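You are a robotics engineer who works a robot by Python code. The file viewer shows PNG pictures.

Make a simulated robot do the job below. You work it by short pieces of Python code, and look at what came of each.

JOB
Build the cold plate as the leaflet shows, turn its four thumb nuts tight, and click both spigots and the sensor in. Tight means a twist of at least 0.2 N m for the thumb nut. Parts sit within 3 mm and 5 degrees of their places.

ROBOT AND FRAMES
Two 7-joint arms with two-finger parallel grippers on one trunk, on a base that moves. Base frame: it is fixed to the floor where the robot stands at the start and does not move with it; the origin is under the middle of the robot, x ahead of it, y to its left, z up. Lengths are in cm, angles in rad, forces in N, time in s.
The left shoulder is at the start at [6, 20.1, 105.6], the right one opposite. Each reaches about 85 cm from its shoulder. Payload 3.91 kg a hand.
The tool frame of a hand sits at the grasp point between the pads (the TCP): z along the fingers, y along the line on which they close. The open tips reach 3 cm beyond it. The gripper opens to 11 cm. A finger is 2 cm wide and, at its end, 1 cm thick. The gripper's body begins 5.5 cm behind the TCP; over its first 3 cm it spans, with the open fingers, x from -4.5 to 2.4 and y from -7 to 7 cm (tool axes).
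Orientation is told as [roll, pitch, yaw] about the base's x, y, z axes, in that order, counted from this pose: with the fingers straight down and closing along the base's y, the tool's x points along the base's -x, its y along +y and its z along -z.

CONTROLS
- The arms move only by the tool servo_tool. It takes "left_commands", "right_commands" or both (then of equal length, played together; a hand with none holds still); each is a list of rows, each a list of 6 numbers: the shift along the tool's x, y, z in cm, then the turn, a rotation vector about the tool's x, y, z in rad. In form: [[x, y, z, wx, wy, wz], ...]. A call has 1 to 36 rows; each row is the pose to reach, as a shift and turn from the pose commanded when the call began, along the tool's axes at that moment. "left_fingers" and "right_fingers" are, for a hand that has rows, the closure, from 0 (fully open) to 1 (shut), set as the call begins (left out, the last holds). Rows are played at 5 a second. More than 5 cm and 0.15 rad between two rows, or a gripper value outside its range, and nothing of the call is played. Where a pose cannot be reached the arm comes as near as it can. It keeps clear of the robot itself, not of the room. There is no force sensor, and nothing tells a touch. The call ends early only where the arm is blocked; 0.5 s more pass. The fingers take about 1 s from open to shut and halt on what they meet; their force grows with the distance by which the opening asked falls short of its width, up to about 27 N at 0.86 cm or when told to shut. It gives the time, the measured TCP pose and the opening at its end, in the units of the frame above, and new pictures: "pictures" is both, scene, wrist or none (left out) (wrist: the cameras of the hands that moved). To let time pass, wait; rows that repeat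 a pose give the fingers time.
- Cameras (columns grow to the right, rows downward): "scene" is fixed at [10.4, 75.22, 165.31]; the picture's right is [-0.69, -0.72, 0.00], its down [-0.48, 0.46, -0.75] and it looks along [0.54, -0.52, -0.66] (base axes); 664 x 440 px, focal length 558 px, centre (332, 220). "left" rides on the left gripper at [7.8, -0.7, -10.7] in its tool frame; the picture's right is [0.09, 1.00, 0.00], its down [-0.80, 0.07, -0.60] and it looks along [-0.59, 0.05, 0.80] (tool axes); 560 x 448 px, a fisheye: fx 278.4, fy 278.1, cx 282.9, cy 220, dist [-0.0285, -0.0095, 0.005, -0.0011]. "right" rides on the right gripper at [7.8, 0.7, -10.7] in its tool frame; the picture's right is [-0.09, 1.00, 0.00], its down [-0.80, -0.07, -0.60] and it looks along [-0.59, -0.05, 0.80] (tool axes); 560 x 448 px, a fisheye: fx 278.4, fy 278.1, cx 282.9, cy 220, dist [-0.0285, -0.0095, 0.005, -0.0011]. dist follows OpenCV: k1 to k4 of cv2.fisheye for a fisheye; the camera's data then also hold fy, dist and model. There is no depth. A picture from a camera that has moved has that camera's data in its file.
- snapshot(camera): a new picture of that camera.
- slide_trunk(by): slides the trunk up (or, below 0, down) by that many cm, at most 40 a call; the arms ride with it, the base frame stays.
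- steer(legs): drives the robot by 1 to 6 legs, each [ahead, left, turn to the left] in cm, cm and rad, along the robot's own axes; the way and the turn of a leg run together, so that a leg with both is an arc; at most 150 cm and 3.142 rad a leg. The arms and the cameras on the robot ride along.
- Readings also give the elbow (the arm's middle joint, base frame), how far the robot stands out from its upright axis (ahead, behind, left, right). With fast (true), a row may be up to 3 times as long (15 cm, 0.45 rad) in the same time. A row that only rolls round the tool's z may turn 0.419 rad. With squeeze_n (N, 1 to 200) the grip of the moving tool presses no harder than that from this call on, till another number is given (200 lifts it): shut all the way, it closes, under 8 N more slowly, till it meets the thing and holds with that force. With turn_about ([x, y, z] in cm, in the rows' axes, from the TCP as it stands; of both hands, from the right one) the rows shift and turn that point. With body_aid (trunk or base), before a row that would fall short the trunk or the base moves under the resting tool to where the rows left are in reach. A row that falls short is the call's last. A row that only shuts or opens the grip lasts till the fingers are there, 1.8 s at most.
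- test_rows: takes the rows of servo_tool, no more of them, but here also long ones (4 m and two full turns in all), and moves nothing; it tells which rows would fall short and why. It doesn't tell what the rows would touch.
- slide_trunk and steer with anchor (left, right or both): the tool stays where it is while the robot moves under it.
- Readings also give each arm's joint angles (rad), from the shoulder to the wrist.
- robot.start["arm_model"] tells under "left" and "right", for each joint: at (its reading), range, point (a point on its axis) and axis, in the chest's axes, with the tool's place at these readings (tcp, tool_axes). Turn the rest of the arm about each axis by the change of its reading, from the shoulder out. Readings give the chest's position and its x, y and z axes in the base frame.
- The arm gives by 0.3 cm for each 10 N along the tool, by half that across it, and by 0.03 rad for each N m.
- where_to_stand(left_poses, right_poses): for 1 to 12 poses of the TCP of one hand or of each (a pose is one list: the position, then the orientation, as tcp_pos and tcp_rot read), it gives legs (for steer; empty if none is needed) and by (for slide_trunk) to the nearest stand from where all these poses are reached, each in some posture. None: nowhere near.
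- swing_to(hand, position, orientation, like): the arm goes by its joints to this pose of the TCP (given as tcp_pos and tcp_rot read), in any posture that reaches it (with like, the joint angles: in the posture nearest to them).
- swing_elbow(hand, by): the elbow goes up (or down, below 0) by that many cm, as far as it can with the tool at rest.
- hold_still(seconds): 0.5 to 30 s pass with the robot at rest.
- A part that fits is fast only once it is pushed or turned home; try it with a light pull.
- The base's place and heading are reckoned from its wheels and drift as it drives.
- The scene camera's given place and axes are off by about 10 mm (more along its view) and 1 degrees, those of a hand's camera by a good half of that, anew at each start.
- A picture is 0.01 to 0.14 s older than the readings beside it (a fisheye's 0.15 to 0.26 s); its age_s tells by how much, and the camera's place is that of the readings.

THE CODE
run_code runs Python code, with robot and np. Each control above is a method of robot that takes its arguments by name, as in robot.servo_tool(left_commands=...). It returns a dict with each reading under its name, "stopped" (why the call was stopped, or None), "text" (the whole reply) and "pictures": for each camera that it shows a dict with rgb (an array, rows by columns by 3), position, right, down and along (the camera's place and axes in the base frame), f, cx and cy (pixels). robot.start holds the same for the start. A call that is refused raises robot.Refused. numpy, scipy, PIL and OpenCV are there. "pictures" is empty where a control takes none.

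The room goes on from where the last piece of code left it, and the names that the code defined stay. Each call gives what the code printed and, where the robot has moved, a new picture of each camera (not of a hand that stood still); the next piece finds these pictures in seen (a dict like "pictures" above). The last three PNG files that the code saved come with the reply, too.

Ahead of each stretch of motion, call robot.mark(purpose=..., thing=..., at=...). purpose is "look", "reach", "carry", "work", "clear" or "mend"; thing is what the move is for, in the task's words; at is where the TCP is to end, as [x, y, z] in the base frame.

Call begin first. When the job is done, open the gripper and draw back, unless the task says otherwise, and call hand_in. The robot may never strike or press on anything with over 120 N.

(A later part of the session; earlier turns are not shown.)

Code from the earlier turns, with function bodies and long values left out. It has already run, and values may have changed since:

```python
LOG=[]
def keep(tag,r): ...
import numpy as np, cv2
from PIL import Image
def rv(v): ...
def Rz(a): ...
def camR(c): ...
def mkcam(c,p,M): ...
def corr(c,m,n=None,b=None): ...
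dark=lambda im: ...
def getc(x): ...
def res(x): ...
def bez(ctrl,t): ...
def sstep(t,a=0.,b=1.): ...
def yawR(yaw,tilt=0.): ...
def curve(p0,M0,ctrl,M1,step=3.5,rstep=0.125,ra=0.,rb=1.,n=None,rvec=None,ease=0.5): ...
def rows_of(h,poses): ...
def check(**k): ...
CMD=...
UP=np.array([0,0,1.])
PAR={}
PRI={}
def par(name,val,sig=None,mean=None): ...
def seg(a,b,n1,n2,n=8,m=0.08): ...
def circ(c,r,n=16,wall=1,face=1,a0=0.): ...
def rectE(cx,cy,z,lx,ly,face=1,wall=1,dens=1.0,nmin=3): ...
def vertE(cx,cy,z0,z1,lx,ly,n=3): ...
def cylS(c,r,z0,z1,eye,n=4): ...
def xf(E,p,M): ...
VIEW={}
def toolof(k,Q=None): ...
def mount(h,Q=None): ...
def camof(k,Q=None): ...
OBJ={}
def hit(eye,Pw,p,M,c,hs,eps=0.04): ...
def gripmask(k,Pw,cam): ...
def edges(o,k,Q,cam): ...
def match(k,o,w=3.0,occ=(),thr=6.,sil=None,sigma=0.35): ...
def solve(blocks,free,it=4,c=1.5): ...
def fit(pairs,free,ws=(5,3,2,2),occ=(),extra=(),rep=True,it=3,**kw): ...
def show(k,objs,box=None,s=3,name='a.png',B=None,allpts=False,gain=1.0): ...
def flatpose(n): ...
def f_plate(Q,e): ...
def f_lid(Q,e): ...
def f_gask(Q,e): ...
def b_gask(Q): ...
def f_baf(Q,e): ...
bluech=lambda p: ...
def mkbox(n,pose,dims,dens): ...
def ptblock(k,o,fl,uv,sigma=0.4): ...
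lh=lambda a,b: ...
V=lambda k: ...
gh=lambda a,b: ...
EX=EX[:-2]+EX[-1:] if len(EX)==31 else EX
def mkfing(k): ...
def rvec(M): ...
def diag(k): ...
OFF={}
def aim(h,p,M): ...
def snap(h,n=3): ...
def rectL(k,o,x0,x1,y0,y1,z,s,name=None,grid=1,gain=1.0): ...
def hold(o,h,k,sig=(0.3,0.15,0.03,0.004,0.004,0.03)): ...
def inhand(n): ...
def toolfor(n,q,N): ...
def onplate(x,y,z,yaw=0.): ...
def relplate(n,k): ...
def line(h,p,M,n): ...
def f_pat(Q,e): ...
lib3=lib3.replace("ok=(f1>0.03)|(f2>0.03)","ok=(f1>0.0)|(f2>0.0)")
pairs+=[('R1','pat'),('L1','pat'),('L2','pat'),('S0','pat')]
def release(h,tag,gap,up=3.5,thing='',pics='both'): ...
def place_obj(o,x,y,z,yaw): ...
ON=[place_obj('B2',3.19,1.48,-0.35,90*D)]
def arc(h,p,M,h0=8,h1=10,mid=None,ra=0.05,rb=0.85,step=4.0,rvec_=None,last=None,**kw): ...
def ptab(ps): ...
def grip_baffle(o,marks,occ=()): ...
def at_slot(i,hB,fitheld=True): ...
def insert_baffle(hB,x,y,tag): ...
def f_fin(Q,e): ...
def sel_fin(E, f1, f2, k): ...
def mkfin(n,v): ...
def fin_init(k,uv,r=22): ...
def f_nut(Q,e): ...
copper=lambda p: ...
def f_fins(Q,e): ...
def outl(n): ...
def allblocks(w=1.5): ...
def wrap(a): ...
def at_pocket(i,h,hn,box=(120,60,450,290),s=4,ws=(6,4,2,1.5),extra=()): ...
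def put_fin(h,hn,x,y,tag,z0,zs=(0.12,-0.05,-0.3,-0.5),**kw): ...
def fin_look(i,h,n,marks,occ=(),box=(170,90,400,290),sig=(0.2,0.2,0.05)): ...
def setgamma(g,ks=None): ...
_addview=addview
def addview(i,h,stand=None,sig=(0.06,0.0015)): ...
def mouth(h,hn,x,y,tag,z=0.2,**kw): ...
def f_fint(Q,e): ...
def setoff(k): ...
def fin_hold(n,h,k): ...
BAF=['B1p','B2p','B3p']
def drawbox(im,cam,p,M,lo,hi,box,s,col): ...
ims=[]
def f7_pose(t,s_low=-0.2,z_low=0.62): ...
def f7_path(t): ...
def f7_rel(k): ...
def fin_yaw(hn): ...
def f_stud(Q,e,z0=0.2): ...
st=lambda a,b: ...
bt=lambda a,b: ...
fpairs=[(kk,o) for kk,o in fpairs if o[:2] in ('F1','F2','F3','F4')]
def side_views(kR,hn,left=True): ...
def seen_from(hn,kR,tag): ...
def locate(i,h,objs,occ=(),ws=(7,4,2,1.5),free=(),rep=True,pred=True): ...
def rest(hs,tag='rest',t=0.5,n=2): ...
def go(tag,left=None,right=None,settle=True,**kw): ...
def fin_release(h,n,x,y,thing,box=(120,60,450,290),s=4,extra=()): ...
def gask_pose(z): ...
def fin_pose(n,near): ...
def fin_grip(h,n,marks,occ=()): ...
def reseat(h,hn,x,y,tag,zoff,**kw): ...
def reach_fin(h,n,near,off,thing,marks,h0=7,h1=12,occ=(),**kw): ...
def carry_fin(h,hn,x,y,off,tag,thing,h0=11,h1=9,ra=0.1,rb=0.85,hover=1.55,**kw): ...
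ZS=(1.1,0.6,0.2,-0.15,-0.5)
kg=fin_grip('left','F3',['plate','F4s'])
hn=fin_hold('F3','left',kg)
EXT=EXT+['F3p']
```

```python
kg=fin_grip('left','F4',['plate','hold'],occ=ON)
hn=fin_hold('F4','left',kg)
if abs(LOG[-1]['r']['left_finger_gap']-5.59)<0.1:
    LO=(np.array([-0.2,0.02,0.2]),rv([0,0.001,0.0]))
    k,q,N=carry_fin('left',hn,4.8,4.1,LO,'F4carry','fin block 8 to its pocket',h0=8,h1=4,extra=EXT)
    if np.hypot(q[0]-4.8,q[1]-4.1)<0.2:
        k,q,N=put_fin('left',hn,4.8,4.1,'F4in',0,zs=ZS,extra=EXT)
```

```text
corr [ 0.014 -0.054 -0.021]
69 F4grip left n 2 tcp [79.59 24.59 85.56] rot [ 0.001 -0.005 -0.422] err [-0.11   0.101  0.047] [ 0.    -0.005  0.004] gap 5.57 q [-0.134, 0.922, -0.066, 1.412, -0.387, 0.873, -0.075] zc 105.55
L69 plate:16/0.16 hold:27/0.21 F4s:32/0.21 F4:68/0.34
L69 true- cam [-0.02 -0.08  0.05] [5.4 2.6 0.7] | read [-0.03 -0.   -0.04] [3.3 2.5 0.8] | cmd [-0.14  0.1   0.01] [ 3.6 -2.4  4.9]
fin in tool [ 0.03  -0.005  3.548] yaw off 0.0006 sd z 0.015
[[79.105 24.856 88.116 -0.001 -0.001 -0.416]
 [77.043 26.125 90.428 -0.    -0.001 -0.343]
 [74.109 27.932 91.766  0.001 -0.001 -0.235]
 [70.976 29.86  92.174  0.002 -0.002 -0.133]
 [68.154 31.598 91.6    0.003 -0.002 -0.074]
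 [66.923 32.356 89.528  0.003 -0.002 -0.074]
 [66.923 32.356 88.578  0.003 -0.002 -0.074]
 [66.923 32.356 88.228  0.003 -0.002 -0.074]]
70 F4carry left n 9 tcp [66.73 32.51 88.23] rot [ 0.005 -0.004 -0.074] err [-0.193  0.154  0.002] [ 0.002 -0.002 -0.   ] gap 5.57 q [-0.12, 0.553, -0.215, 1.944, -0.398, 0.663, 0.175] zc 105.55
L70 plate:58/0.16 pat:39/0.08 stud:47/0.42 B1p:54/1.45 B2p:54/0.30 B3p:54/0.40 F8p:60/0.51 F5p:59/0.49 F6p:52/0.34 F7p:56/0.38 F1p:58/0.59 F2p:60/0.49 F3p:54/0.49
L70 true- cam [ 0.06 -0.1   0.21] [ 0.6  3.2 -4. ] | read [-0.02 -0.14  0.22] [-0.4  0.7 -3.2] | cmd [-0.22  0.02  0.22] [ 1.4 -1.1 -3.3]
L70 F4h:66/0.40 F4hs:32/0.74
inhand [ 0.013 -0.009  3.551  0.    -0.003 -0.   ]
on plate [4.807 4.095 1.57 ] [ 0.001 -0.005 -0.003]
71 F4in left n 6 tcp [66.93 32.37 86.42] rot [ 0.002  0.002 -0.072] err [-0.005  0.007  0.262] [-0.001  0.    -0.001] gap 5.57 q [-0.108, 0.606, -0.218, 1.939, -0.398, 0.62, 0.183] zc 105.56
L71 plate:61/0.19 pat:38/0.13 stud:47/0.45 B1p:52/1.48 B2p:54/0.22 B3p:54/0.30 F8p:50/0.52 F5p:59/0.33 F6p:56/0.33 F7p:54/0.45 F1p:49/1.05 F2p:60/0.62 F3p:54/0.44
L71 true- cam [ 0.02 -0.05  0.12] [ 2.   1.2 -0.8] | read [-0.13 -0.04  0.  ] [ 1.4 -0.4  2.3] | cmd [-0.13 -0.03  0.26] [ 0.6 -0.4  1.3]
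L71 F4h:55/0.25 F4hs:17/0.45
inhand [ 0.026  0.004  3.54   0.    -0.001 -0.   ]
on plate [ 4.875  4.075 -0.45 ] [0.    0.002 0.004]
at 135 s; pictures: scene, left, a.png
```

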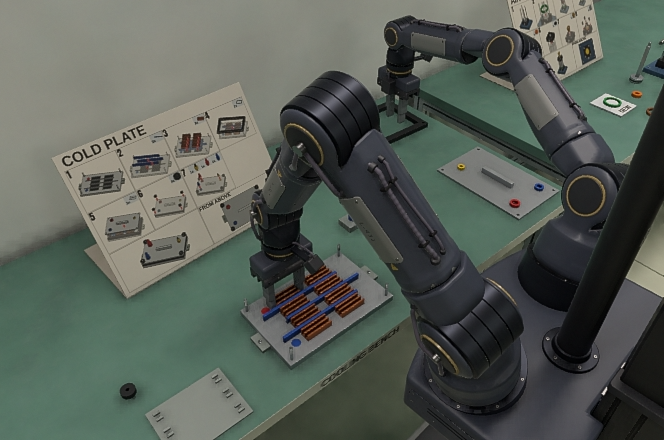

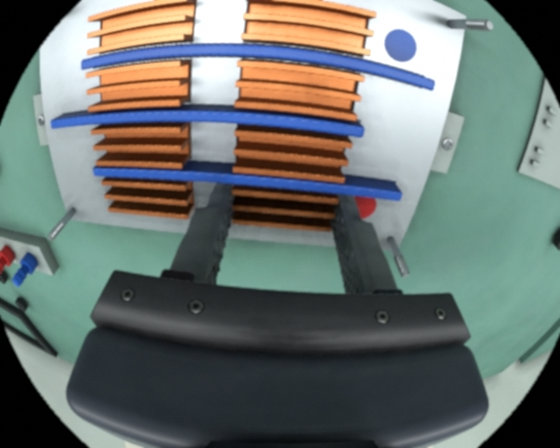

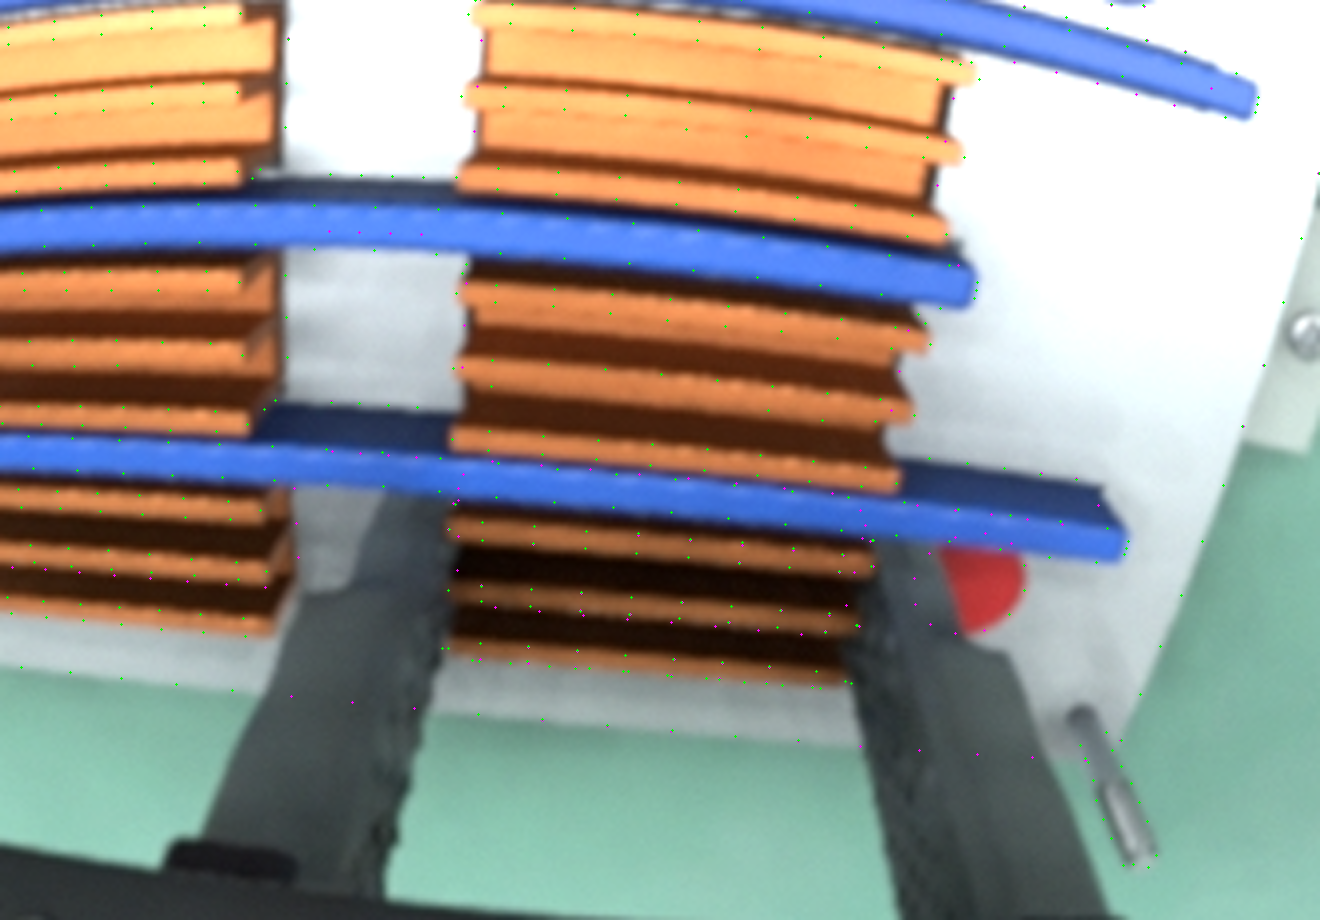

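```python
k=fin_release('left','F4',4.8,4.1,'fin block 8',extra=EXT); EXT=EXT+['F4p']
# leave out edges in burnt-out parts of a picture
def satmask(v):
    m=cv2.dilate((v['c']['rgb'].max(2)>=252).astype(np.uint8),np.ones((7,7),np.uint8))
    return lambda uv: m[np.clip(uv[:,1].round().astype(int),0,m.shape[0]-1),np.clip(uv[:,0].round().astype(int),0,m.shape[1]-1)]>0
for kk,v in VIEW.items():
    if kk[0]!='S': v['mask']=satmask(v)
def addview(i,h,stand=None,sig=(0.06,0.0015)):
    k=_addview(i,h,stand,sig); setgamma(2.2,[k])
    if h!='scene': VIEW[k]['mask']=satmask(VIEW[k])
    return k
for kk,v in VIEW.items():
    if kk[0] in 'RL' and 'n'+kk in PRI:
        PRI['n'+kk]=(np.zeros(6),np.array([.1,.1,.25,.003,.003,.003] if 2<=v['i']<=48 and kk not in('L44','L47','R5') else [.06]*3+[.0018]*3))
par('gaskH',[7.1,11.5,0.37],0.1)
def f_gh(Q,e):
    dx,dy,r=Q['gaskH']; return np.vstack([circ([a*dx,b*dy,Q['gaskD'][2]],r,12,-1) for a in(1,-1) for b in(1,-1)])
OBJ['gh']={'names':['gask','gaskD','gaskH','zt'],'fn':f_gh,'pose':flatpose('gask'),'along':0.3}
src=lib3[lib3.index("def match("):lib3.index("def solve(")].replace('thr=6.','thr=3.').replace("    ob=OBJ[o]\n","    ob=OBJ[o]; thr=ob.get('thr',thr)\n"); exec(src)
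OBJ['gh']['thr']=0.8
pairs+=[(kk,'gh') for kk in ('R3','R5','R17','R18','R52','R2')]
VIEW['R52']['objs']=['gask','lid']
PF=['F8p','F5p','F6p','F7p','F1p','F2p','F3p','F4p']
for n in PF: PRI[n]=(np.r_[PAR[n][:2],-0.4,0,0,0],np.array([.1,.1,.2,.02,.02,.03]))
fpairs=[(kk,o) for kk,o in fpairs if False]; fpairs2=[]
for kk in ('L44','L47'): VIEW[kk].pop('objs',None)
for it in range(2):
    Bs=allblocks(1.5); names_=list(dict.fromkeys(n for b in Bs for n in b['names']))
    sd=solve(Bs+EX,names_,it=2)
for n in ['zt','mright','mleft','plate','plateD','patD','studD','fingD','finD','bafT','lid','lidD','gask','gaskD','gaskH']+PF+BAF: print(n,PAR[n],sd[n])
ims=[]
for kk,c in (('R52',(266,8)),('R52',(88,54)),('R52',(291,264)),('R5',(80,83)),('R17',(146,234)),('R3',(129,68))):
    c=(max(c[0],14),max(c[1],14)); ims.append(show(kk,['gh'],(c[0]-14,c[1]-14,c[0]+14,c[1]+14),12,None,B=Bs,gain=2.5))
Image.fromarray(np.vstack([np.hstack(ims[:3]),np.hstack(ims[3:])])).save('b.png')
```

```text
72 F4rel left n 6 tcp [66.85 32.39 89.1 ] rot [ 0.002  0.004 -0.072] err [-0.085  0.027 -0.058] [-0.001  0.002 -0.001] gap 6.74 q [-0.127, 0.538, -0.209, 1.932, -0.386, 0.702, 0.173] zc 105.55
L72 plate:63/0.15 pat:41/0.13 stud:38/0.50 B1p:54/1.61 B2p:54/0.29 B3p:54/0.39 F8p:60/0.53 F5p:59/0.46 F6p:59/0.34 F7p:54/0.42 F1p:59/0.60 F2p:60/0.70 F3p:60/0.46
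L72 true- cam [-0.01 -0.05  0.  ] [ 2.4  3.5 -0.5] | read [-0.04 -0.08  0.02] [0.8 1.9 0.8] | cmd [-0.13 -0.05 -0.04] [ 0.   3.9 -0.2]
L72 F4p:56/0.19
F4p [ 4.859  4.066 -0.4    0.002  0.002  0.003] [0.033 0.026 0.042 0.018 0.01  0.01 ]
zt [82.047] [0.036]
mright [ 0.577 -0.188 -0.085 -0.004  0.007 -0.002] [0.012 0.009 0.031 0.    0.001 0.   ]
mleft [ 0.62  -0.101  0.075  0.017  0.005 -0.014] [0.012 0.009 0.031 0.001 0.001 0.   ]
plate [61.595 28.664 -0.074] [0.015 0.012 0.   ]
plateD [16.169 24.974  1.258  4.801  8.821  0.901] [0.011 0.017 0.02  0.004 0.006 0.002]
patD [ 3.202  1.493 17.948  0.762  4.104  5.774  2.356] [0.002 0.011 0.024 0.002 0.003 0.004 0.005]
studD [ 7.098 11.508  0.293  3.303] [0.005 0.008 0.001 0.005]
fingD [0.977 2.987 0.089 0.975] [0.004 0.027 0.007 0.005]
finD [5.594 2.178 1.738 0.272] [0.005 0.002 0.071 0.001]
bafT [17.767  0.501  1.609] [0.013 0.001 0.003]
lid [ 59.999 -30.747  -0.076] [0.028 0.027 0.001]
lidD [24.923 16.144  0.564 11.473  7.082  0.369] [0.021 0.015 0.019 0.01  0.008 0.004]
gask [ 97.358 -27.193  -0.12 ] [0.033 0.029 0.001]
gaskD [16.171 24.948  1.354 12.318 21.055] [0.016 0.019 0.007 0.014 0.018]
gaskH [ 7.092 11.476  0.381] [0.008 0.009 0.003]
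F8p [-4.86  -4.057 -0.371  0.004  0.006  0.012] [0.005 0.004 0.071 0.001 0.002 0.001]
F5p [-1.67  -4.157 -0.378  0.005  0.006  0.007] [0.004 0.004 0.071 0.001 0.002 0.001]
F6p [ 1.614 -4.165 -0.393  0.006  0.008  0.002] [0.004 0.004 0.071 0.001 0.002 0.001]
F7p [ 4.832 -4.052 -0.387  0.005 -0.003  0.004] [0.013 0.012 0.072 0.004 0.003 0.002]
F1p [-4.877  4.101 -0.371 -0.006  0.011  0.004] [0.012 0.01  0.072 0.007 0.006 0.003]
F2p [-1.669  4.049 -0.401  0.002  0.007  0.003] [0.012 0.011 0.072 0.008 0.006 0.003]
F3p [ 1.615  4.093 -0.368 -0.011  0.016 -0.001] [0.014 0.012 0.073 0.009 0.006 0.004]
Traceback (most recent call last):
  File "code82", line 31, in <module>
    for n in ['zt','mright','mleft','plate','plateD','patD','studD','fingD','finD','bafT','lid','lidD','gask','gaskD','gaskH']+PF+BAF: print(n,PAR[n],sd[n])
                                                                                                                                                      ~~^^^
KeyError: 'F4p'
at 136 s; pictures: scene, left, a.png
```

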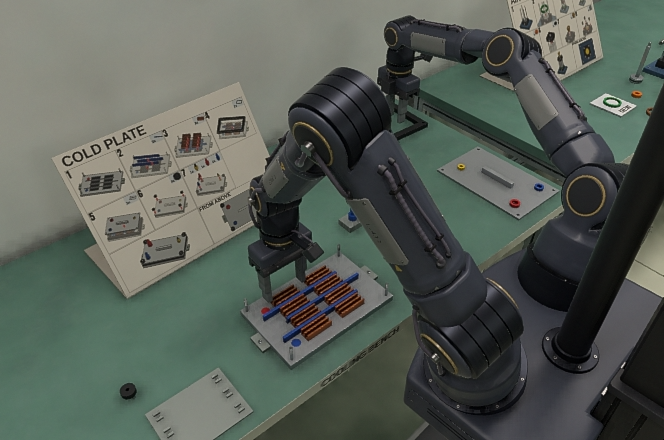

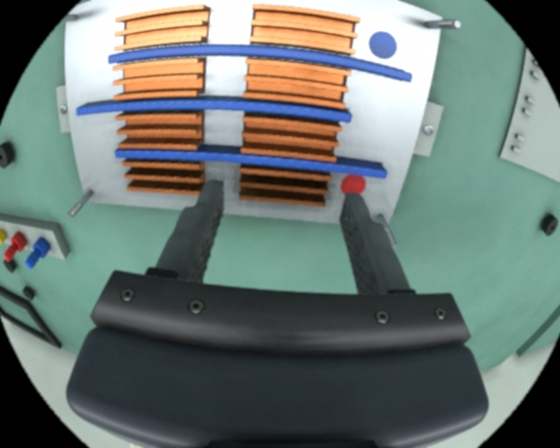

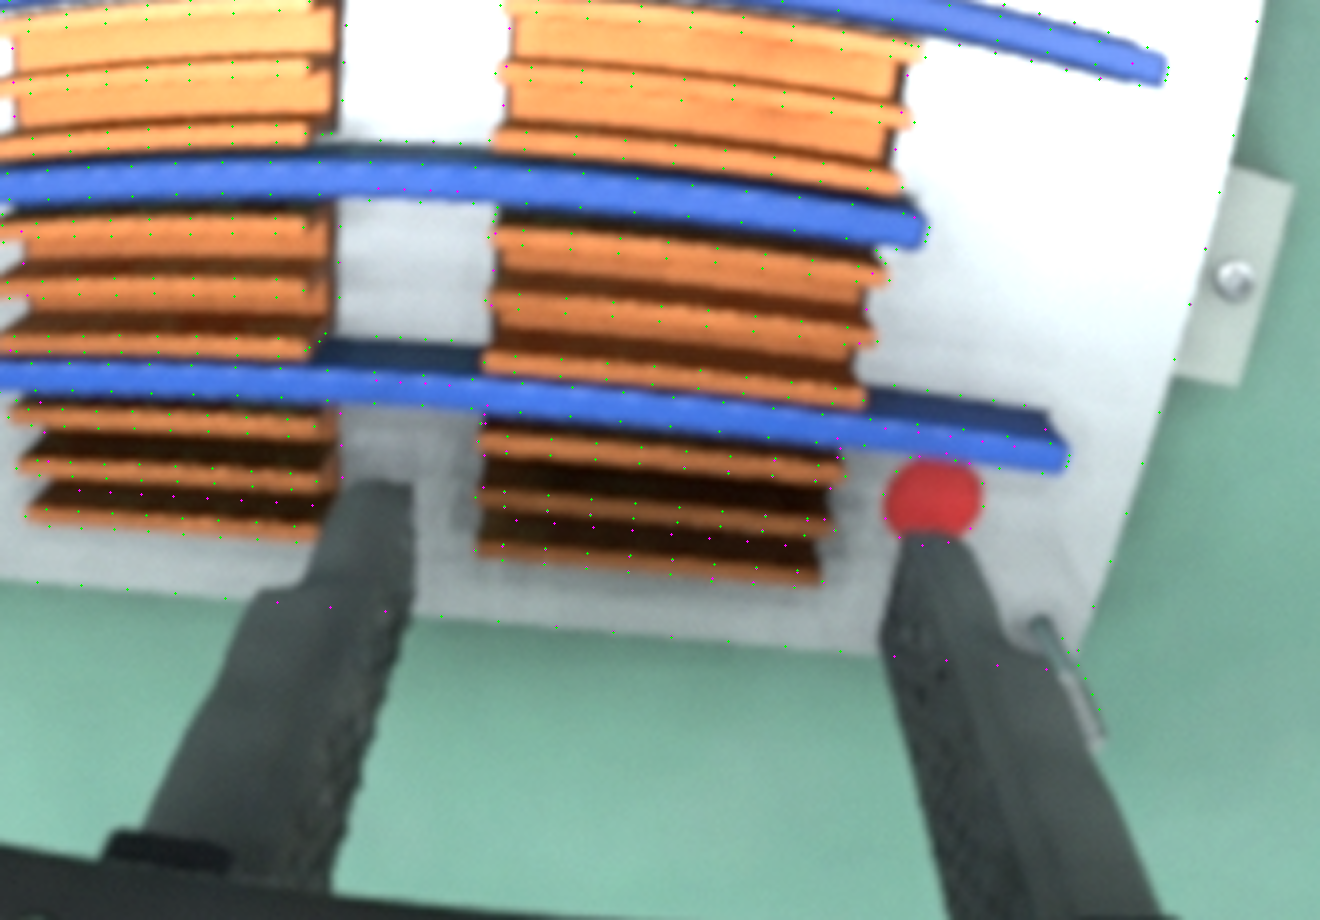

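```python
ZT=PAR['zt'][0]; setoff('R52')
OFF['right']=(np.array([-0.15,-0.08,0.1]),OFF['right'][1])
p,M=aim('right',*gask_pose(3.25))
p0,M0=CMD['left']; pL=np.array([65.,55,95]); ML=yawR(0.0)
pl=curve(p0,M0,[p0+UP*6,pL+[0,-6,2],pL],ML,step=3.5); n=len(pl)
pr=curve(*CMD['right'],[p+UP*3,p],M,n=n,ease=1.0)
ptab(pl); ptab(pr); print(check(left=pl,right=pr))
robot.mark(purpose='reach',thing='gasket (left hand makes room, toward the first thumb nut)',at=[float(v) for v in p])
i=go('Gdown',left=pl,right=pr,lf=4.0,rf=3.2)
k,B,sd=locate(i,'right',['gask','gh','lid'],ws=(5,3,2,1.5))
p,M=toolof(k); q,N=gask_pose(0); print('rail in tool',M.T@(q-p),rvec(N@M.T))
show(k,['gask','gh','lid'],name='a.png',s=2,B=B)
kL,BL,sd=locate(i,'left',['plate','pat','rack','N1']+EXT,occ=ON,ws=(5,3,2,1.5))
show(kL,['plate','stud','rack','N1'],name='b.png',s=2,B=BL);
```

```text
[[66.828 33.293 91.464  0.003  0.002 -0.066]
 [66.556 35.754 93.266  0.002  0.002 -0.059]
 [66.218 38.944 94.483  0.002  0.001 -0.048]
 [65.868 42.455 95.263  0.001  0.001 -0.036]
 [65.539 46.03  95.679  0.001  0.001 -0.023]
 [65.264 49.453 95.768  0.001  0.    -0.012]
 [65.072 52.518 95.541  0.     0.    -0.005]
 [65.    55.    95.     0.     0.    -0.   ]]
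[[ 90.342 -26.392  91.387  -0.      0.      1.449]
 [ 90.363 -26.362  90.597  -0.      0.      1.449]
 [ 90.386 -26.33   89.619  -0.      0.      1.449]
 [ 90.407 -26.301  88.547  -0.      0.      1.448]
 [ 90.422 -26.279  87.474  -0.      0.      1.448]
 [ 90.432 -26.266  86.495  -0.      0.      1.448]
 [ 90.436 -26.26   85.705  -0.      0.      1.447]
 [ 90.437 -26.259  85.197  -0.      0.001   1.447]]
every row is in reach
73 Gdown left n 9 tcp [65.16 54.8  95.22] rot [-0.002 -0.002  0.001] err [ 0.16 -0.2   0.22] [-0.002 -0.002  0.001] gap 3.95 q [0.316, 0.382, -0.278, 1.634, -0.232, 0.956, -0.452] zc 105.55
73 Gdown right n 9 tcp [ 90.46 -26.24  85.28] rot [0.    0.001 1.452] err [0.023 0.019 0.083] [-0.     0.     0.005] gap 3.17 q [0.283, 1.183, 0.162, 0.627, -0.511, 1.286, -1.541] zc 105.55
R73 gask:51/0.10 lid:23/0.13
R73 true- cam [-0.06  0.1  -0.02] [-1.9 -0.7  2.2] | read [-0.13  0.06  0.02] [ 0.8 -1.1 -0.3] | cmd [-0.1   0.08  0.1 ] [ 0.3 -1.1  4.3]
rail in tool [0.161 0.032 3.255] [ 0.     0.001 -0.001]
L73 plate:44/0.10 pat:32/0.35 rack:47/0.12 N1:34/0.23 stud:19/0.56 B1p:37/0.33 B2p:54/0.26 B3p:40/0.28 F8p:6/0.19 F5p:30/0.23 F6p:49/0.61 F7p:52/0.51 F1p:17/0.14 F2p:57/0.18 F3p:52/0.39 F4p:56/0.40
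L73 true- cam [-0.    0.07  0.08] [-2.1 -0.8 -5.5] | read [-0.09  0.16 -0.09] [ 0.  -1.  -3.7] | cmd [ 0.07 -0.04  0.13] [-2.  -3.  -2.7]
at 139 s; pictures: scene, right, left, a.png, b.png
```

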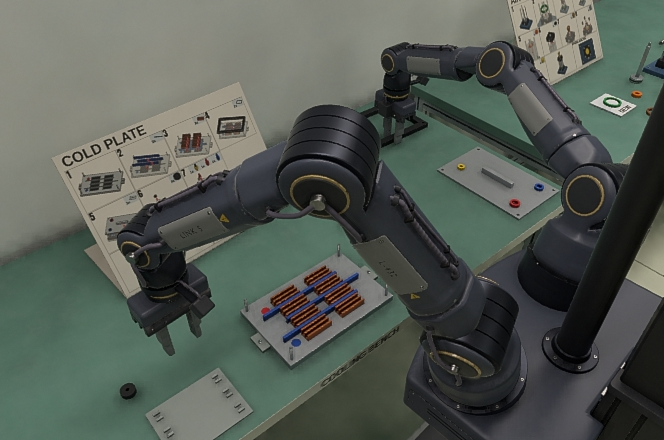

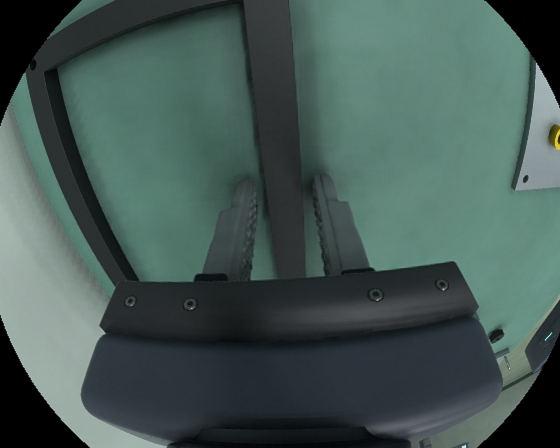

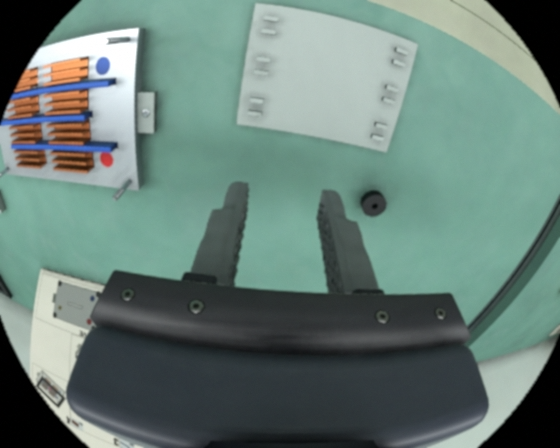

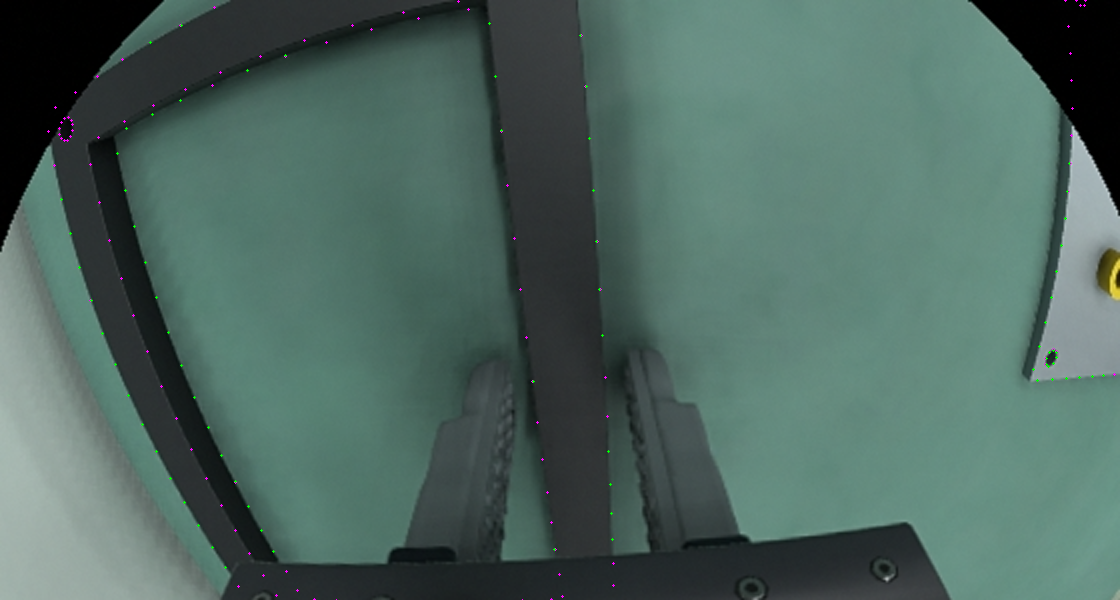

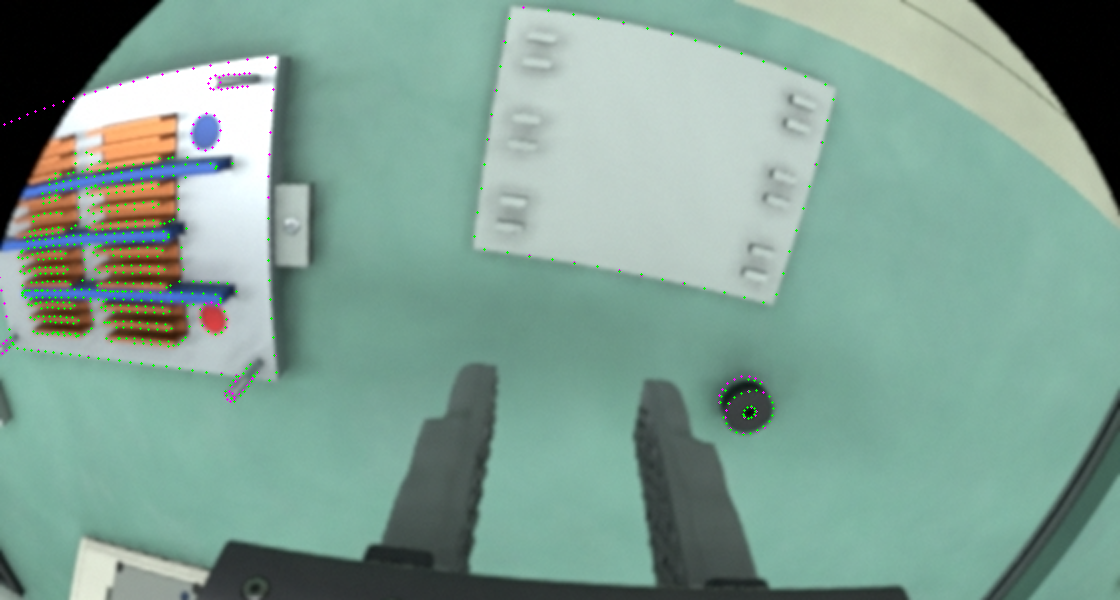

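```python
kL0=kL
p,M=aim('right',*gask_pose(3.22)); print(p-CMD['right'][0])
i=go('Ggrip',right=[(p,M)],rf=0,pics='wrist')
kg,B,sd=locate(i,'right',['lid','gask'],ws=(4,2,1.5),free=[])
par('gask',PAR['gask'],[.1,.1,.01]); B,sd=fit([(kg,'gask'),(kg,'lid')],['n'+kg,'gask'],ws=(2,1.5))
p,M=toolof(kg); q,N=gask_pose(0); print('rail in tool',M.T@(q-p),rvec(N@M.T))
hG=hold('gask','right',kg,sig=(0.1,0.1,0.5,0.06,0.01,0.01)); print(PAR[hG])
p0,M0=CMD['right']
robot.mark(purpose='carry',thing='gasket onto the studs',at=[54.5,29.2,86.6])
i=go('Glift',right=[(p0+UP*z,M0) for z in (0.4,1.2,2.3,3.0)])
k,B,sd=locate(i,'right',['lid','N3'],ws=(4,2,1.5))
B2_,sd=fit([(k,hG)],[hG],ws=(8,5,3,2,1.5)); print(PAR[hG],sd)
show(k,[hG,'lid'],name='a.png',s=2,B=B+B2_);
```

```text
[-0.047 -0.156 -0.035]
74 Ggrip right n 2 tcp [ 90.31 -26.33  85.24] rot [0.    0.001 1.452] err [-0.08   0.085  0.078] [-0.001 -0.     0.006] gap 1.89 q [0.286, 1.18, 0.162, 0.635, -0.511, 1.283, -1.541] zc 105.55
R74 lid:23/0.12 gask:45/0.05
R74 true- cam [0.13 0.08 0.03] [-1.7 -0.5  0.2] | read [ 0.    0.13 -0.03] [2.  0.4 0.9] | cmd [-0.08  0.21  0.05] [1.1 0.1 6.7]
R74 gask:45/0.06 lid:23/0.13
rail in tool [0.145 0.006 3.164] [-0.001 -0.001 -0.002]
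[ 0.161 -7.116  3.159  0.     0.     0.   ]
75 Glift right n 5 tcp [ 90.28 -26.4   88.28] rot [0.005 0.    1.453] err [-0.11   0.015  0.118] [0.001 0.005 0.007] gap 1.89 q [0.269, 1.147, 0.164, 0.607, -0.504, 1.349, -1.55] zc 105.55
R75 lid:30/0.11
R75 true- cam [-0.1  -0.05  0.03] [-0.9  0.3  1.1] | read [ 0.01 -0.06 -0.01] [ 0.5  0.3 -1. ] | cmd [-0.1  -0.04  0.11] [1.2 4.8 5.8]
R75 gaskh:50/0.13
[ 0.188 -7.114  3.176  0.003 -0.001 -0.001] {'gaskh': array([0.011, 0.01 , 0.041, 0.005, 0.002, 0.001])}
at 141 s; pictures: scene, right, a.png
```

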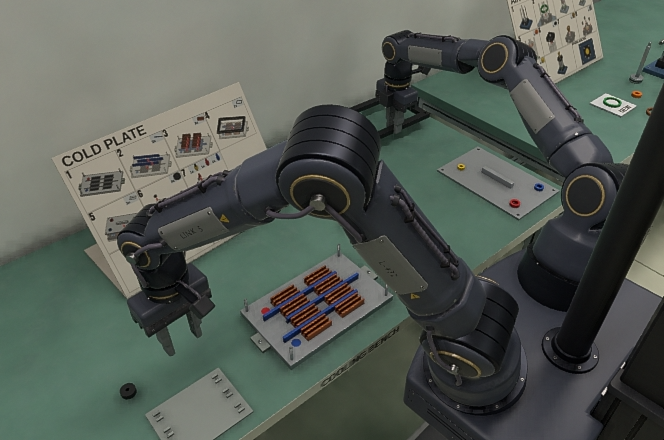

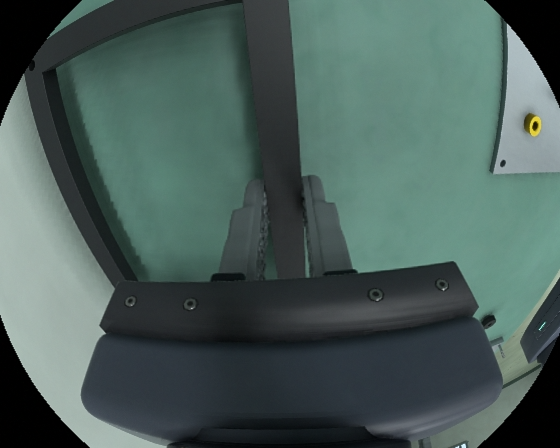

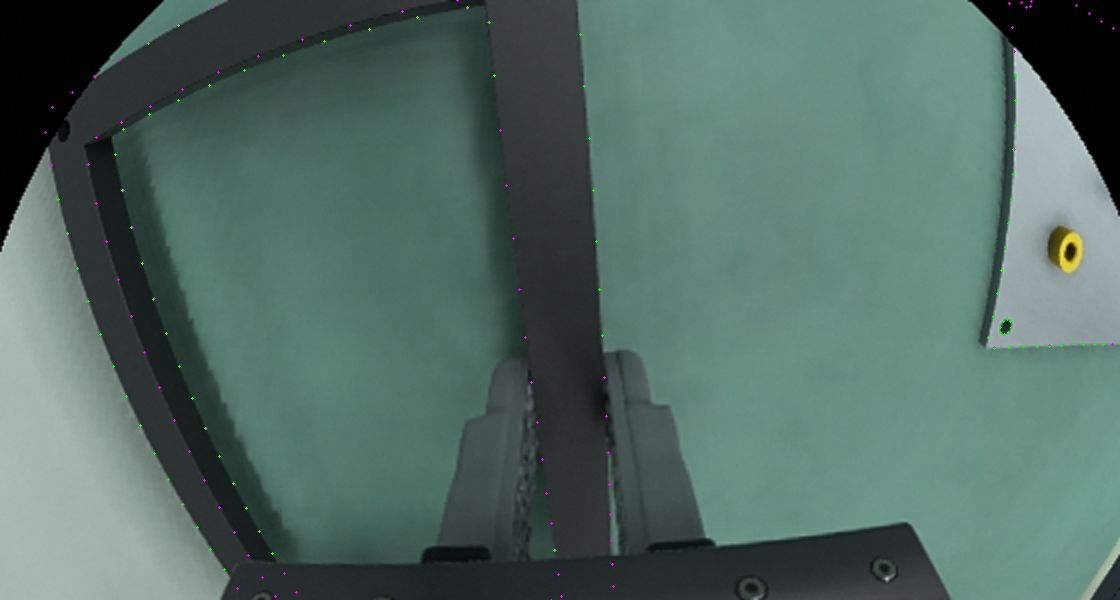

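```python
par(hG,PAR[hG],[.05,.05,.1,.02,.005,.003])
OFF['right']=(np.array([-0.17,0.03,0.12]),rv([0,0.004,0.004]))
p,M=aim('right',*toolfor(hG,*onplate(0,0,3.95))); p0,M0=CMD['right']; top=p+UP*1.2
ps=curve(p0,M0,[p0+[-2,0,9],np.array([66,-12,98]),top+[0,-3,6],top+UP*3,top],M,step=3.3)+[(p+UP*0.3,M),(p,M)]
t,Nh=inhand(hG)
for a,A in ps: print(a.round(1),'far-left corner',(a+A@t+A@Nh@[8.1,12.5,0]).round(1))
t=check(right=ps); print(t)
def two_views(i,hn,mR,mL,occ,box=(0,10,190,220),s=5,extraR=()):
    k,B,sd=locate(i,'right',mR,occ=occ+[hn],ws=(6,4,2,1.5))
    kL=snap('left',3); PAR['n'+kL]=PAR['n'+kL0].copy()
    hx=seen_from(hn,k,'x')
    BL,sd=fit([(kL,o) for o in mL],['n'+kL],ws=(4,2,1.5),occ=occ+[hx])
    Bh,sd=fit([(k,hn)]+[(k,o) for o in extraR],[hn],ws=(3,2,1.5)); q,N=relplate(hn,k); print('right only',q,rvec(N))
    return k,kL,hx,B,BL,Bh
if t.startswith('every'):
    i=go('Gcarry',right=ps)
    k,kL,hx,B,BL,Bh=two_views(i,hG,['plate','pat']+EXT,['plate','rack','N1'],ON)
    show(k,['plate','stud',hG],name='a.png',s=2,B=B+Bh); show(kL,['plate','stud',hx],(0,0,190,230),5,'b.png',B=BL)
```

```text
[ 89.5 -26.1  90.1] far-left corner [106.1 -15.8  87. ]
[ 88.  -25.1  91.7] far-left corner [104.6 -14.8  88.5]
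[ 86.1 -23.7  92.9] far-left corner [102.7 -13.4  89.7]
[ 84.2 -22.   93.8] far-left corner [100.8 -11.6  90.6]
[ 82.2 -20.   94.5] far-left corner [98.7 -9.6 91.3]
[ 80.1 -17.9  95.1] far-left corner [96.7 -7.4 91.9]
[ 78.1 -15.5  95.5] far-left corner [94.6 -5.  92.4]
[ 76.1 -13.   95.9] far-left corner [92.6 -2.5 92.8]
[ 74.1 -10.3  96.2] far-left corner [90.6  0.2 93. ]
[72.2 -7.6 96.4] far-left corner [88.6  3.  93.3]
[70.3 -4.8 96.6] far-left corner [86.7  5.9 93.4]
[68.5 -1.8 96.7] far-left corner [84.9  8.9 93.5]
[66.8  1.1 96.7] far-left corner [83.1 11.9 93.6]
[65.1  4.1 96.7] far-left corner [81.4 14.9 93.5]
[63.5  7.1 96.6] far-left corner [79.8 17.9 93.5]
[62.1 10.  96.5] far-left corner [78.3 20.9 93.4]
[60.7 13.  96.3] far-left corner [76.9 23.9 93.2]
[59.4 15.8 96.1] far-left corner [75.6 26.8 93. ]
[58.3 18.6 95.8] far-left corner [74.4 29.6 92.7]
[57.2 21.3 95.5] far-left corner [73.4 32.3 92.3]
[56.3 23.9 95. ] far-left corner [72.4 34.9 91.9]
[55.5 26.2 94.4] far-left corner [71.6 37.3 91.2]
[54.9 28.3 93.4] far-left corner [71.  39.4 90.2]
[54.7 29.3 91.5] far-left corner [70.8 40.4 88.4]
[54.7 29.3 90.6] far-left corner [70.8 40.4 87.5]
[54.7 29.3 90.3] far-left corner [70.8 40.4 87.2]
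every row is in reach
76 Gcarry right n 27 tcp [54.61 29.4  90.29] rot [-0.001  0.001  1.491] err [-0.086  0.063 -0.048] [-0.001 -0.001 -0.003] gap 1.89 q [-0.826, 1.065, 0.291, 1.511, -0.541, 0.972, -0.084] zc 105.66
R76 plate:27/0.15 pat:35/0.15 B1p:30/0.55 B2p:51/0.17 B3p:54/0.25 F8p:38/0.32 F5p:56/0.21 F6p:58/0.17 F7p:56/0.12 F1p:4/0.64 F2p:41/0.25 F3p:56/0.18 F4p:58/0.11
R76 true- cam [-0.17  0.11 -0.15] [-2.2  0.7  0.6] | read [-0.14  0.01 -0.  ] [-1.5  1.5  0.7] | cmd [-0.22  0.07 -0.05] [-2.5  0.8 -2.5]
L77 plate:39/0.23 rack:47/0.16 N1:37/0.31
R76 gaskh:55/0.10
right only [-0.05  -0.002  3.863] [-0.002  0.007 -0.006]
at 147 s; pictures: scene, right, a.png, b.png
```

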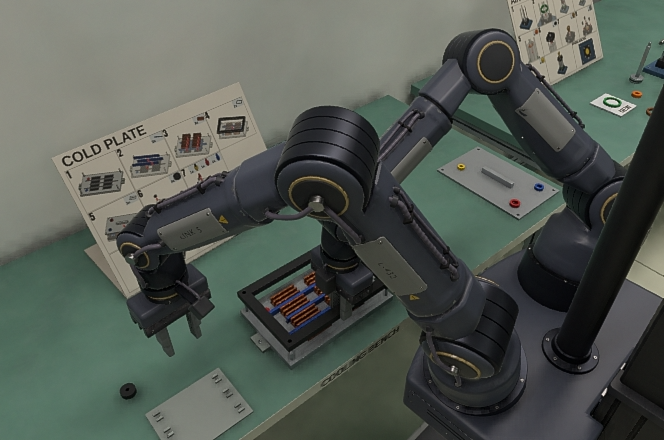

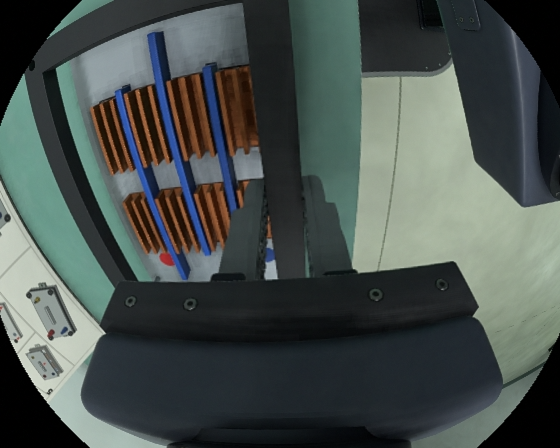

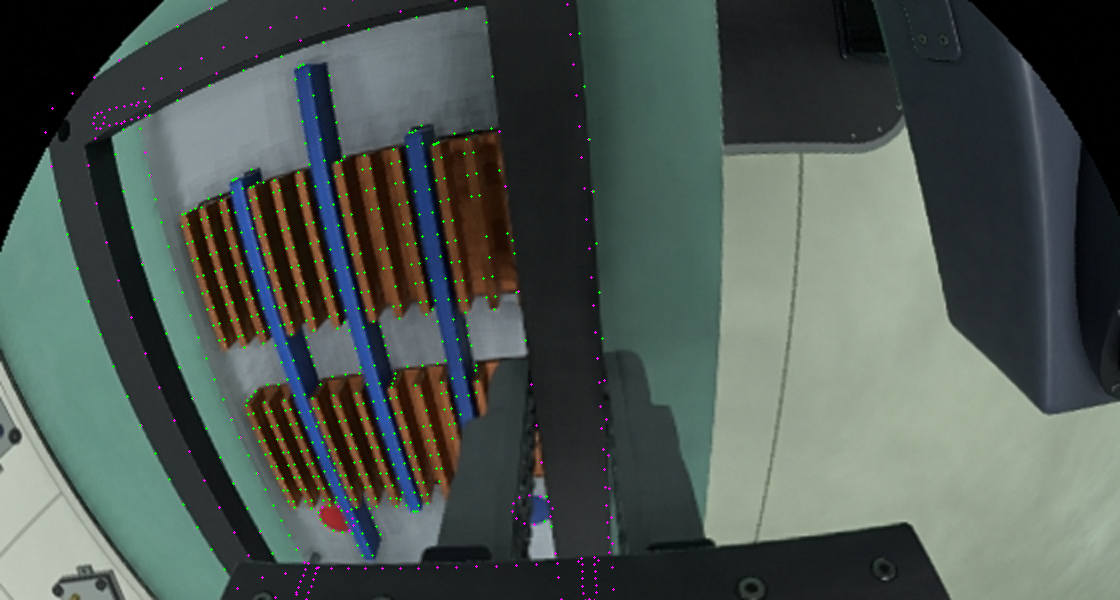

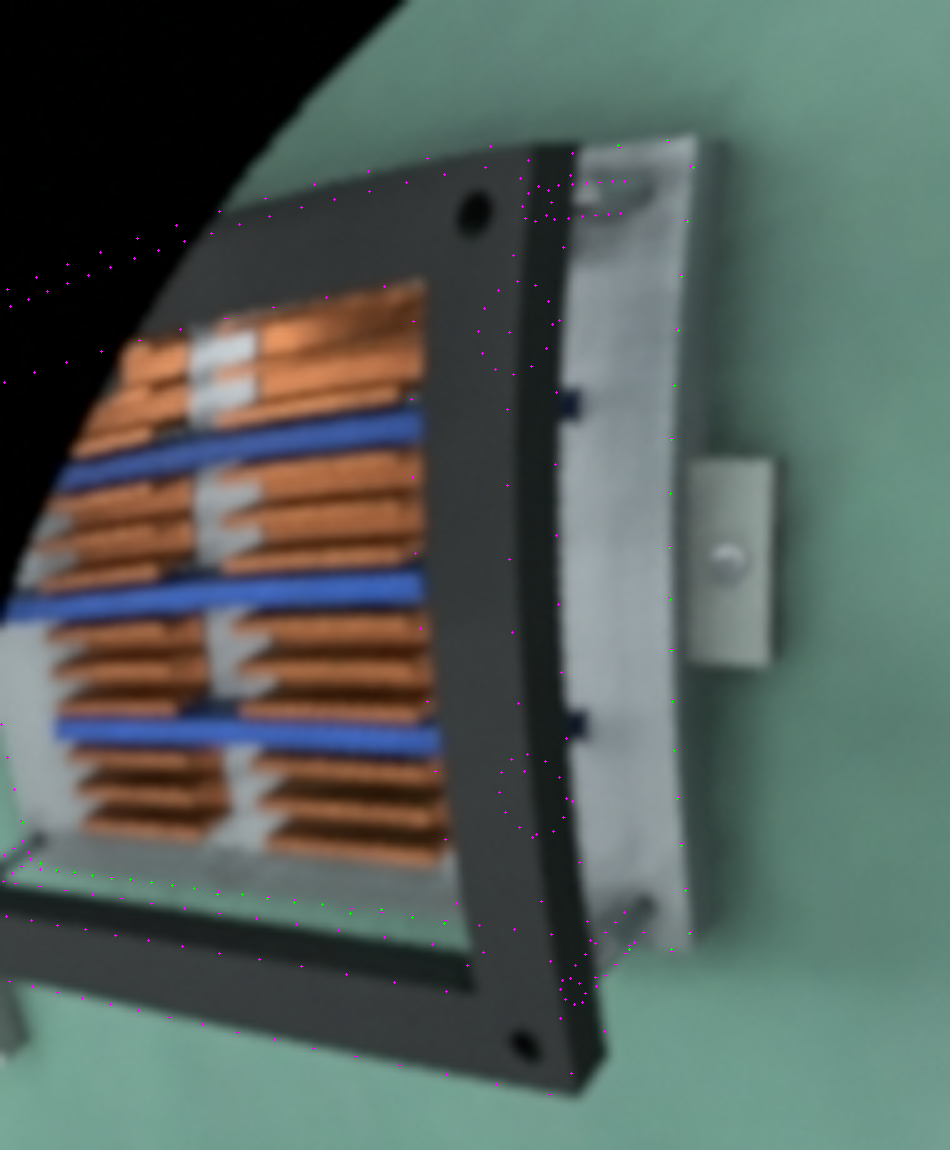

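```python
def variant(base,name,**kw):
    ob=dict(OBJ[base]); ob.update(kw); OBJ[name]=ob; return name
def joint(k,kL,hn,hx,mR,mL,occ,exL=(),exR=(),ws=(2.5,1.5,1.5)):
    for w in ws:
        Bs=[match(k,o,w,occ+[hn]) for o in mR]+[match(k,o,w,[]) for o in [hn]+list(exR)]+[match(kL,o,w,occ+[hx]) for o in mL]+[match(kL,o,w,[]) for o in [hx]+list(exL)]
        Bs=[b for b in Bs if b]; sd=solve(Bs,['n'+k,'n'+kL,hn],it=2)
    print([(b['k'],b['o'],len(b['I']),round(float(np.median(np.abs(b['f'](PAR)))*.35*1.48),2)) for b in Bs if b['k']==kL or b['o']==hn])
    q,N=relplate(hn,k); print('joint',q,rvec(N),'inhand',PAR[hn]); setoff(k); return Bs,q,N
def holes(q,N,yaw=0.):
    N=N@Rz(-yaw)
    for a in (1,-1):
        print(' ',[np.round(q+N@[a*7.1,b*11.5,0]-[a*7.1,b*11.5,0],2).tolist() for b in (1,-1)])
def gask_joint(k,kL,hx):
    hh=variant(hx,hx+'H',fn=f_gh,thr=0.8,along=0.3,sil=False,names=OBJ[hx]['names']+['gaskH']); OBJ[hh].pop('boxes',None)
    Bs,q,N=joint(k,kL,hG,hx,['plate','pat']+EXT,['plate','rack','N1','stud']+BAF,ON,exL=[hh]); holes(q,N)
    show(kL,['plate','stud',hx,hh],(0,0,190,230),5,'b.png',B=Bs); return q,N
q,N=gask_joint(k,kL,hx)
```

```text
[('R76', 'gaskh', 55, 0.17), ('L77', 'plate', 39, 0.27), ('L77', 'rack', 47, 0.19), ('L77', 'N1', 36, 0.32), ('L77', 'stud', 13, 0.24), ('L77', 'B1p', 27, 0.51), ('L77', 'B2p', 43, 0.29), ('L77', 'B3p', 37, 0.29), ('L77', 'gaskhx', 58, 0.18), ('L77', 'gaskhxH', 24, 0.12)]
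joint [-0.026  0.011  3.786] [-0.006 -0.001 -0.008] inhand [ 0.17  -7.13   3.183 -0.001  0.001 -0.001]
  [[0.06, -0.04, 3.72], [-0.12, -0.04, 3.86]]
  [[0.06, 0.07, 3.72], [-0.11, 0.07, 3.85]]
at 147 s; pictures: b.png
```

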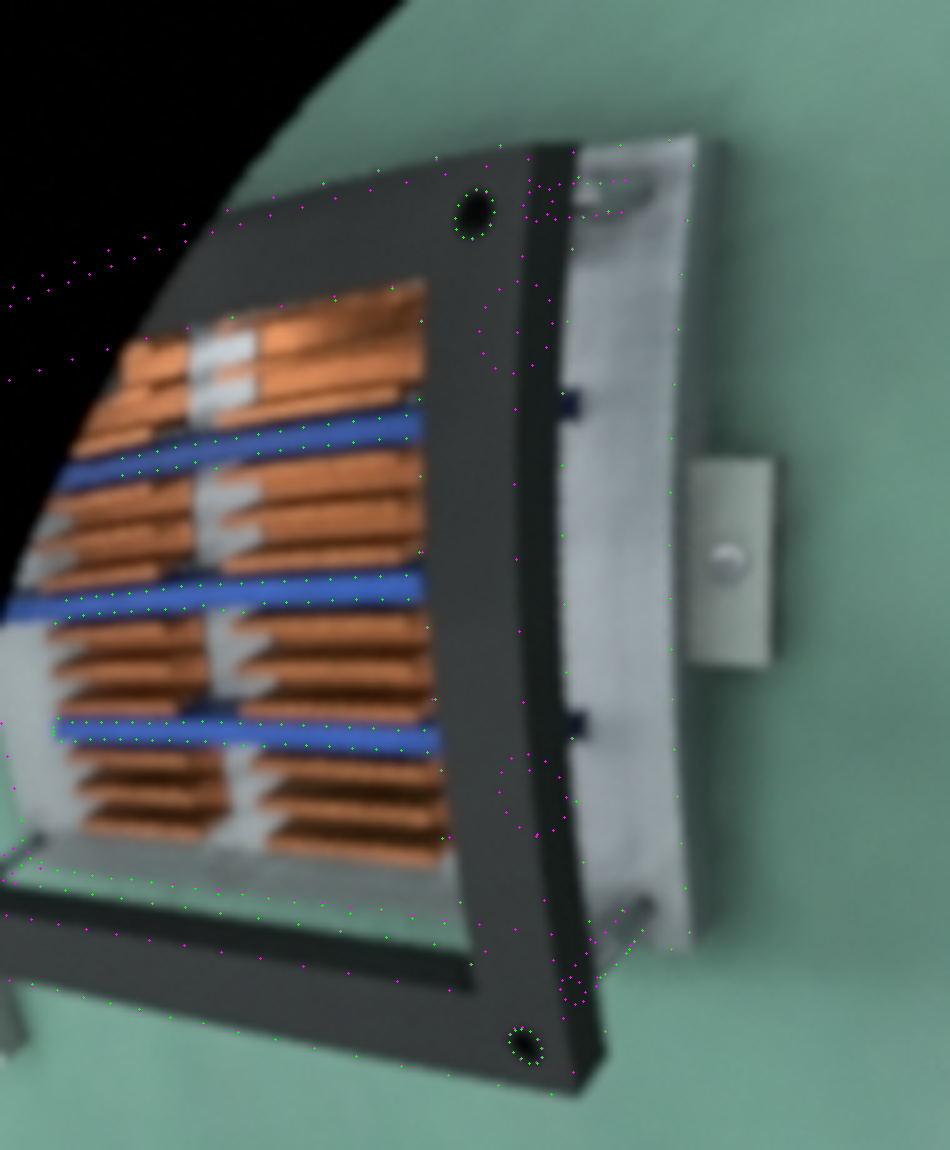

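```python
def big_step(hn,zs,tag,yaw=0.,x=0.,y=0.):
    ps=[aim('right',*toolfor(hn,*onplate(x,y,z,yaw))) for z in zs]; return go(tag,right=ps)
i=big_step(hG,[3.48],'Gmouth')
k,kL,hx,B,BL,Bh=two_views(i,hG,['plate','pat']+EXT,['plate','rack','N1'],ON); q,N=gask_joint(k,kL,hx)
```

```text
78 Gmouth right n 2 tcp [54.59 29.14 90.  ] rot [ 0.    -0.001  1.5  ] err [-0.126 -0.111 -0.038] [-0.003  0.    -0.002] gap 1.89 q [-0.82, 1.066, 0.29, 1.522, -0.546, 0.958, -0.089] zc 105.66
R78 plate:27/0.19 pat:33/0.17 B1p:28/0.52 B2p:49/0.16 B3p:54/0.22 F8p:34/0.24 F5p:58/0.21 F6p:58/0.11 F7p:57/0.15 F1p:4/0.66 F2p:40/0.26 F3p:58/0.17 F4p:58/0.12
R78 true- cam [-0.11 -0.03  0.15] [-1.4  1.2  1.5] | read [-0.03  0.1   0.13] [ 0.6  0.4 -1.2] | cmd [-0.16 -0.01  0.09] [-2.1  0.4 -3.2]
L79 plate:37/0.25 rack:47/0.16 N1:34/0.31
R78 gaskh:55/0.11
right only [ 0.048 -0.102  3.697] [0.002 0.006 0.002]
[('R78', 'gaskh', 55, 0.2), ('L79', 'plate', 37, 0.2), ('L79', 'rack', 47, 0.16), ('L79', 'N1', 34, 0.33), ('L79', 'stud', 13, 0.38), ('L79', 'B1p', 27, 0.51), ('L79', 'B2p', 43, 0.37), ('L79', 'B3p', 37, 0.28), ('L79', 'gaskhx', 57, 0.29), ('L79', 'gaskhxH', 24, 0.19)]
joint [ 0.084 -0.092  3.62 ] [ 0.001 -0.003 -0.001] inhand [ 0.172 -7.143  3.196  0.002 -0.001  0.   ]
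  [[0.1, -0.1, 3.65], [0.07, -0.1, 3.63]]
  [[0.1, -0.08, 3.61], [0.07, -0.08, 3.59]]
at 148 s; pictures: scene, right, b.png
```

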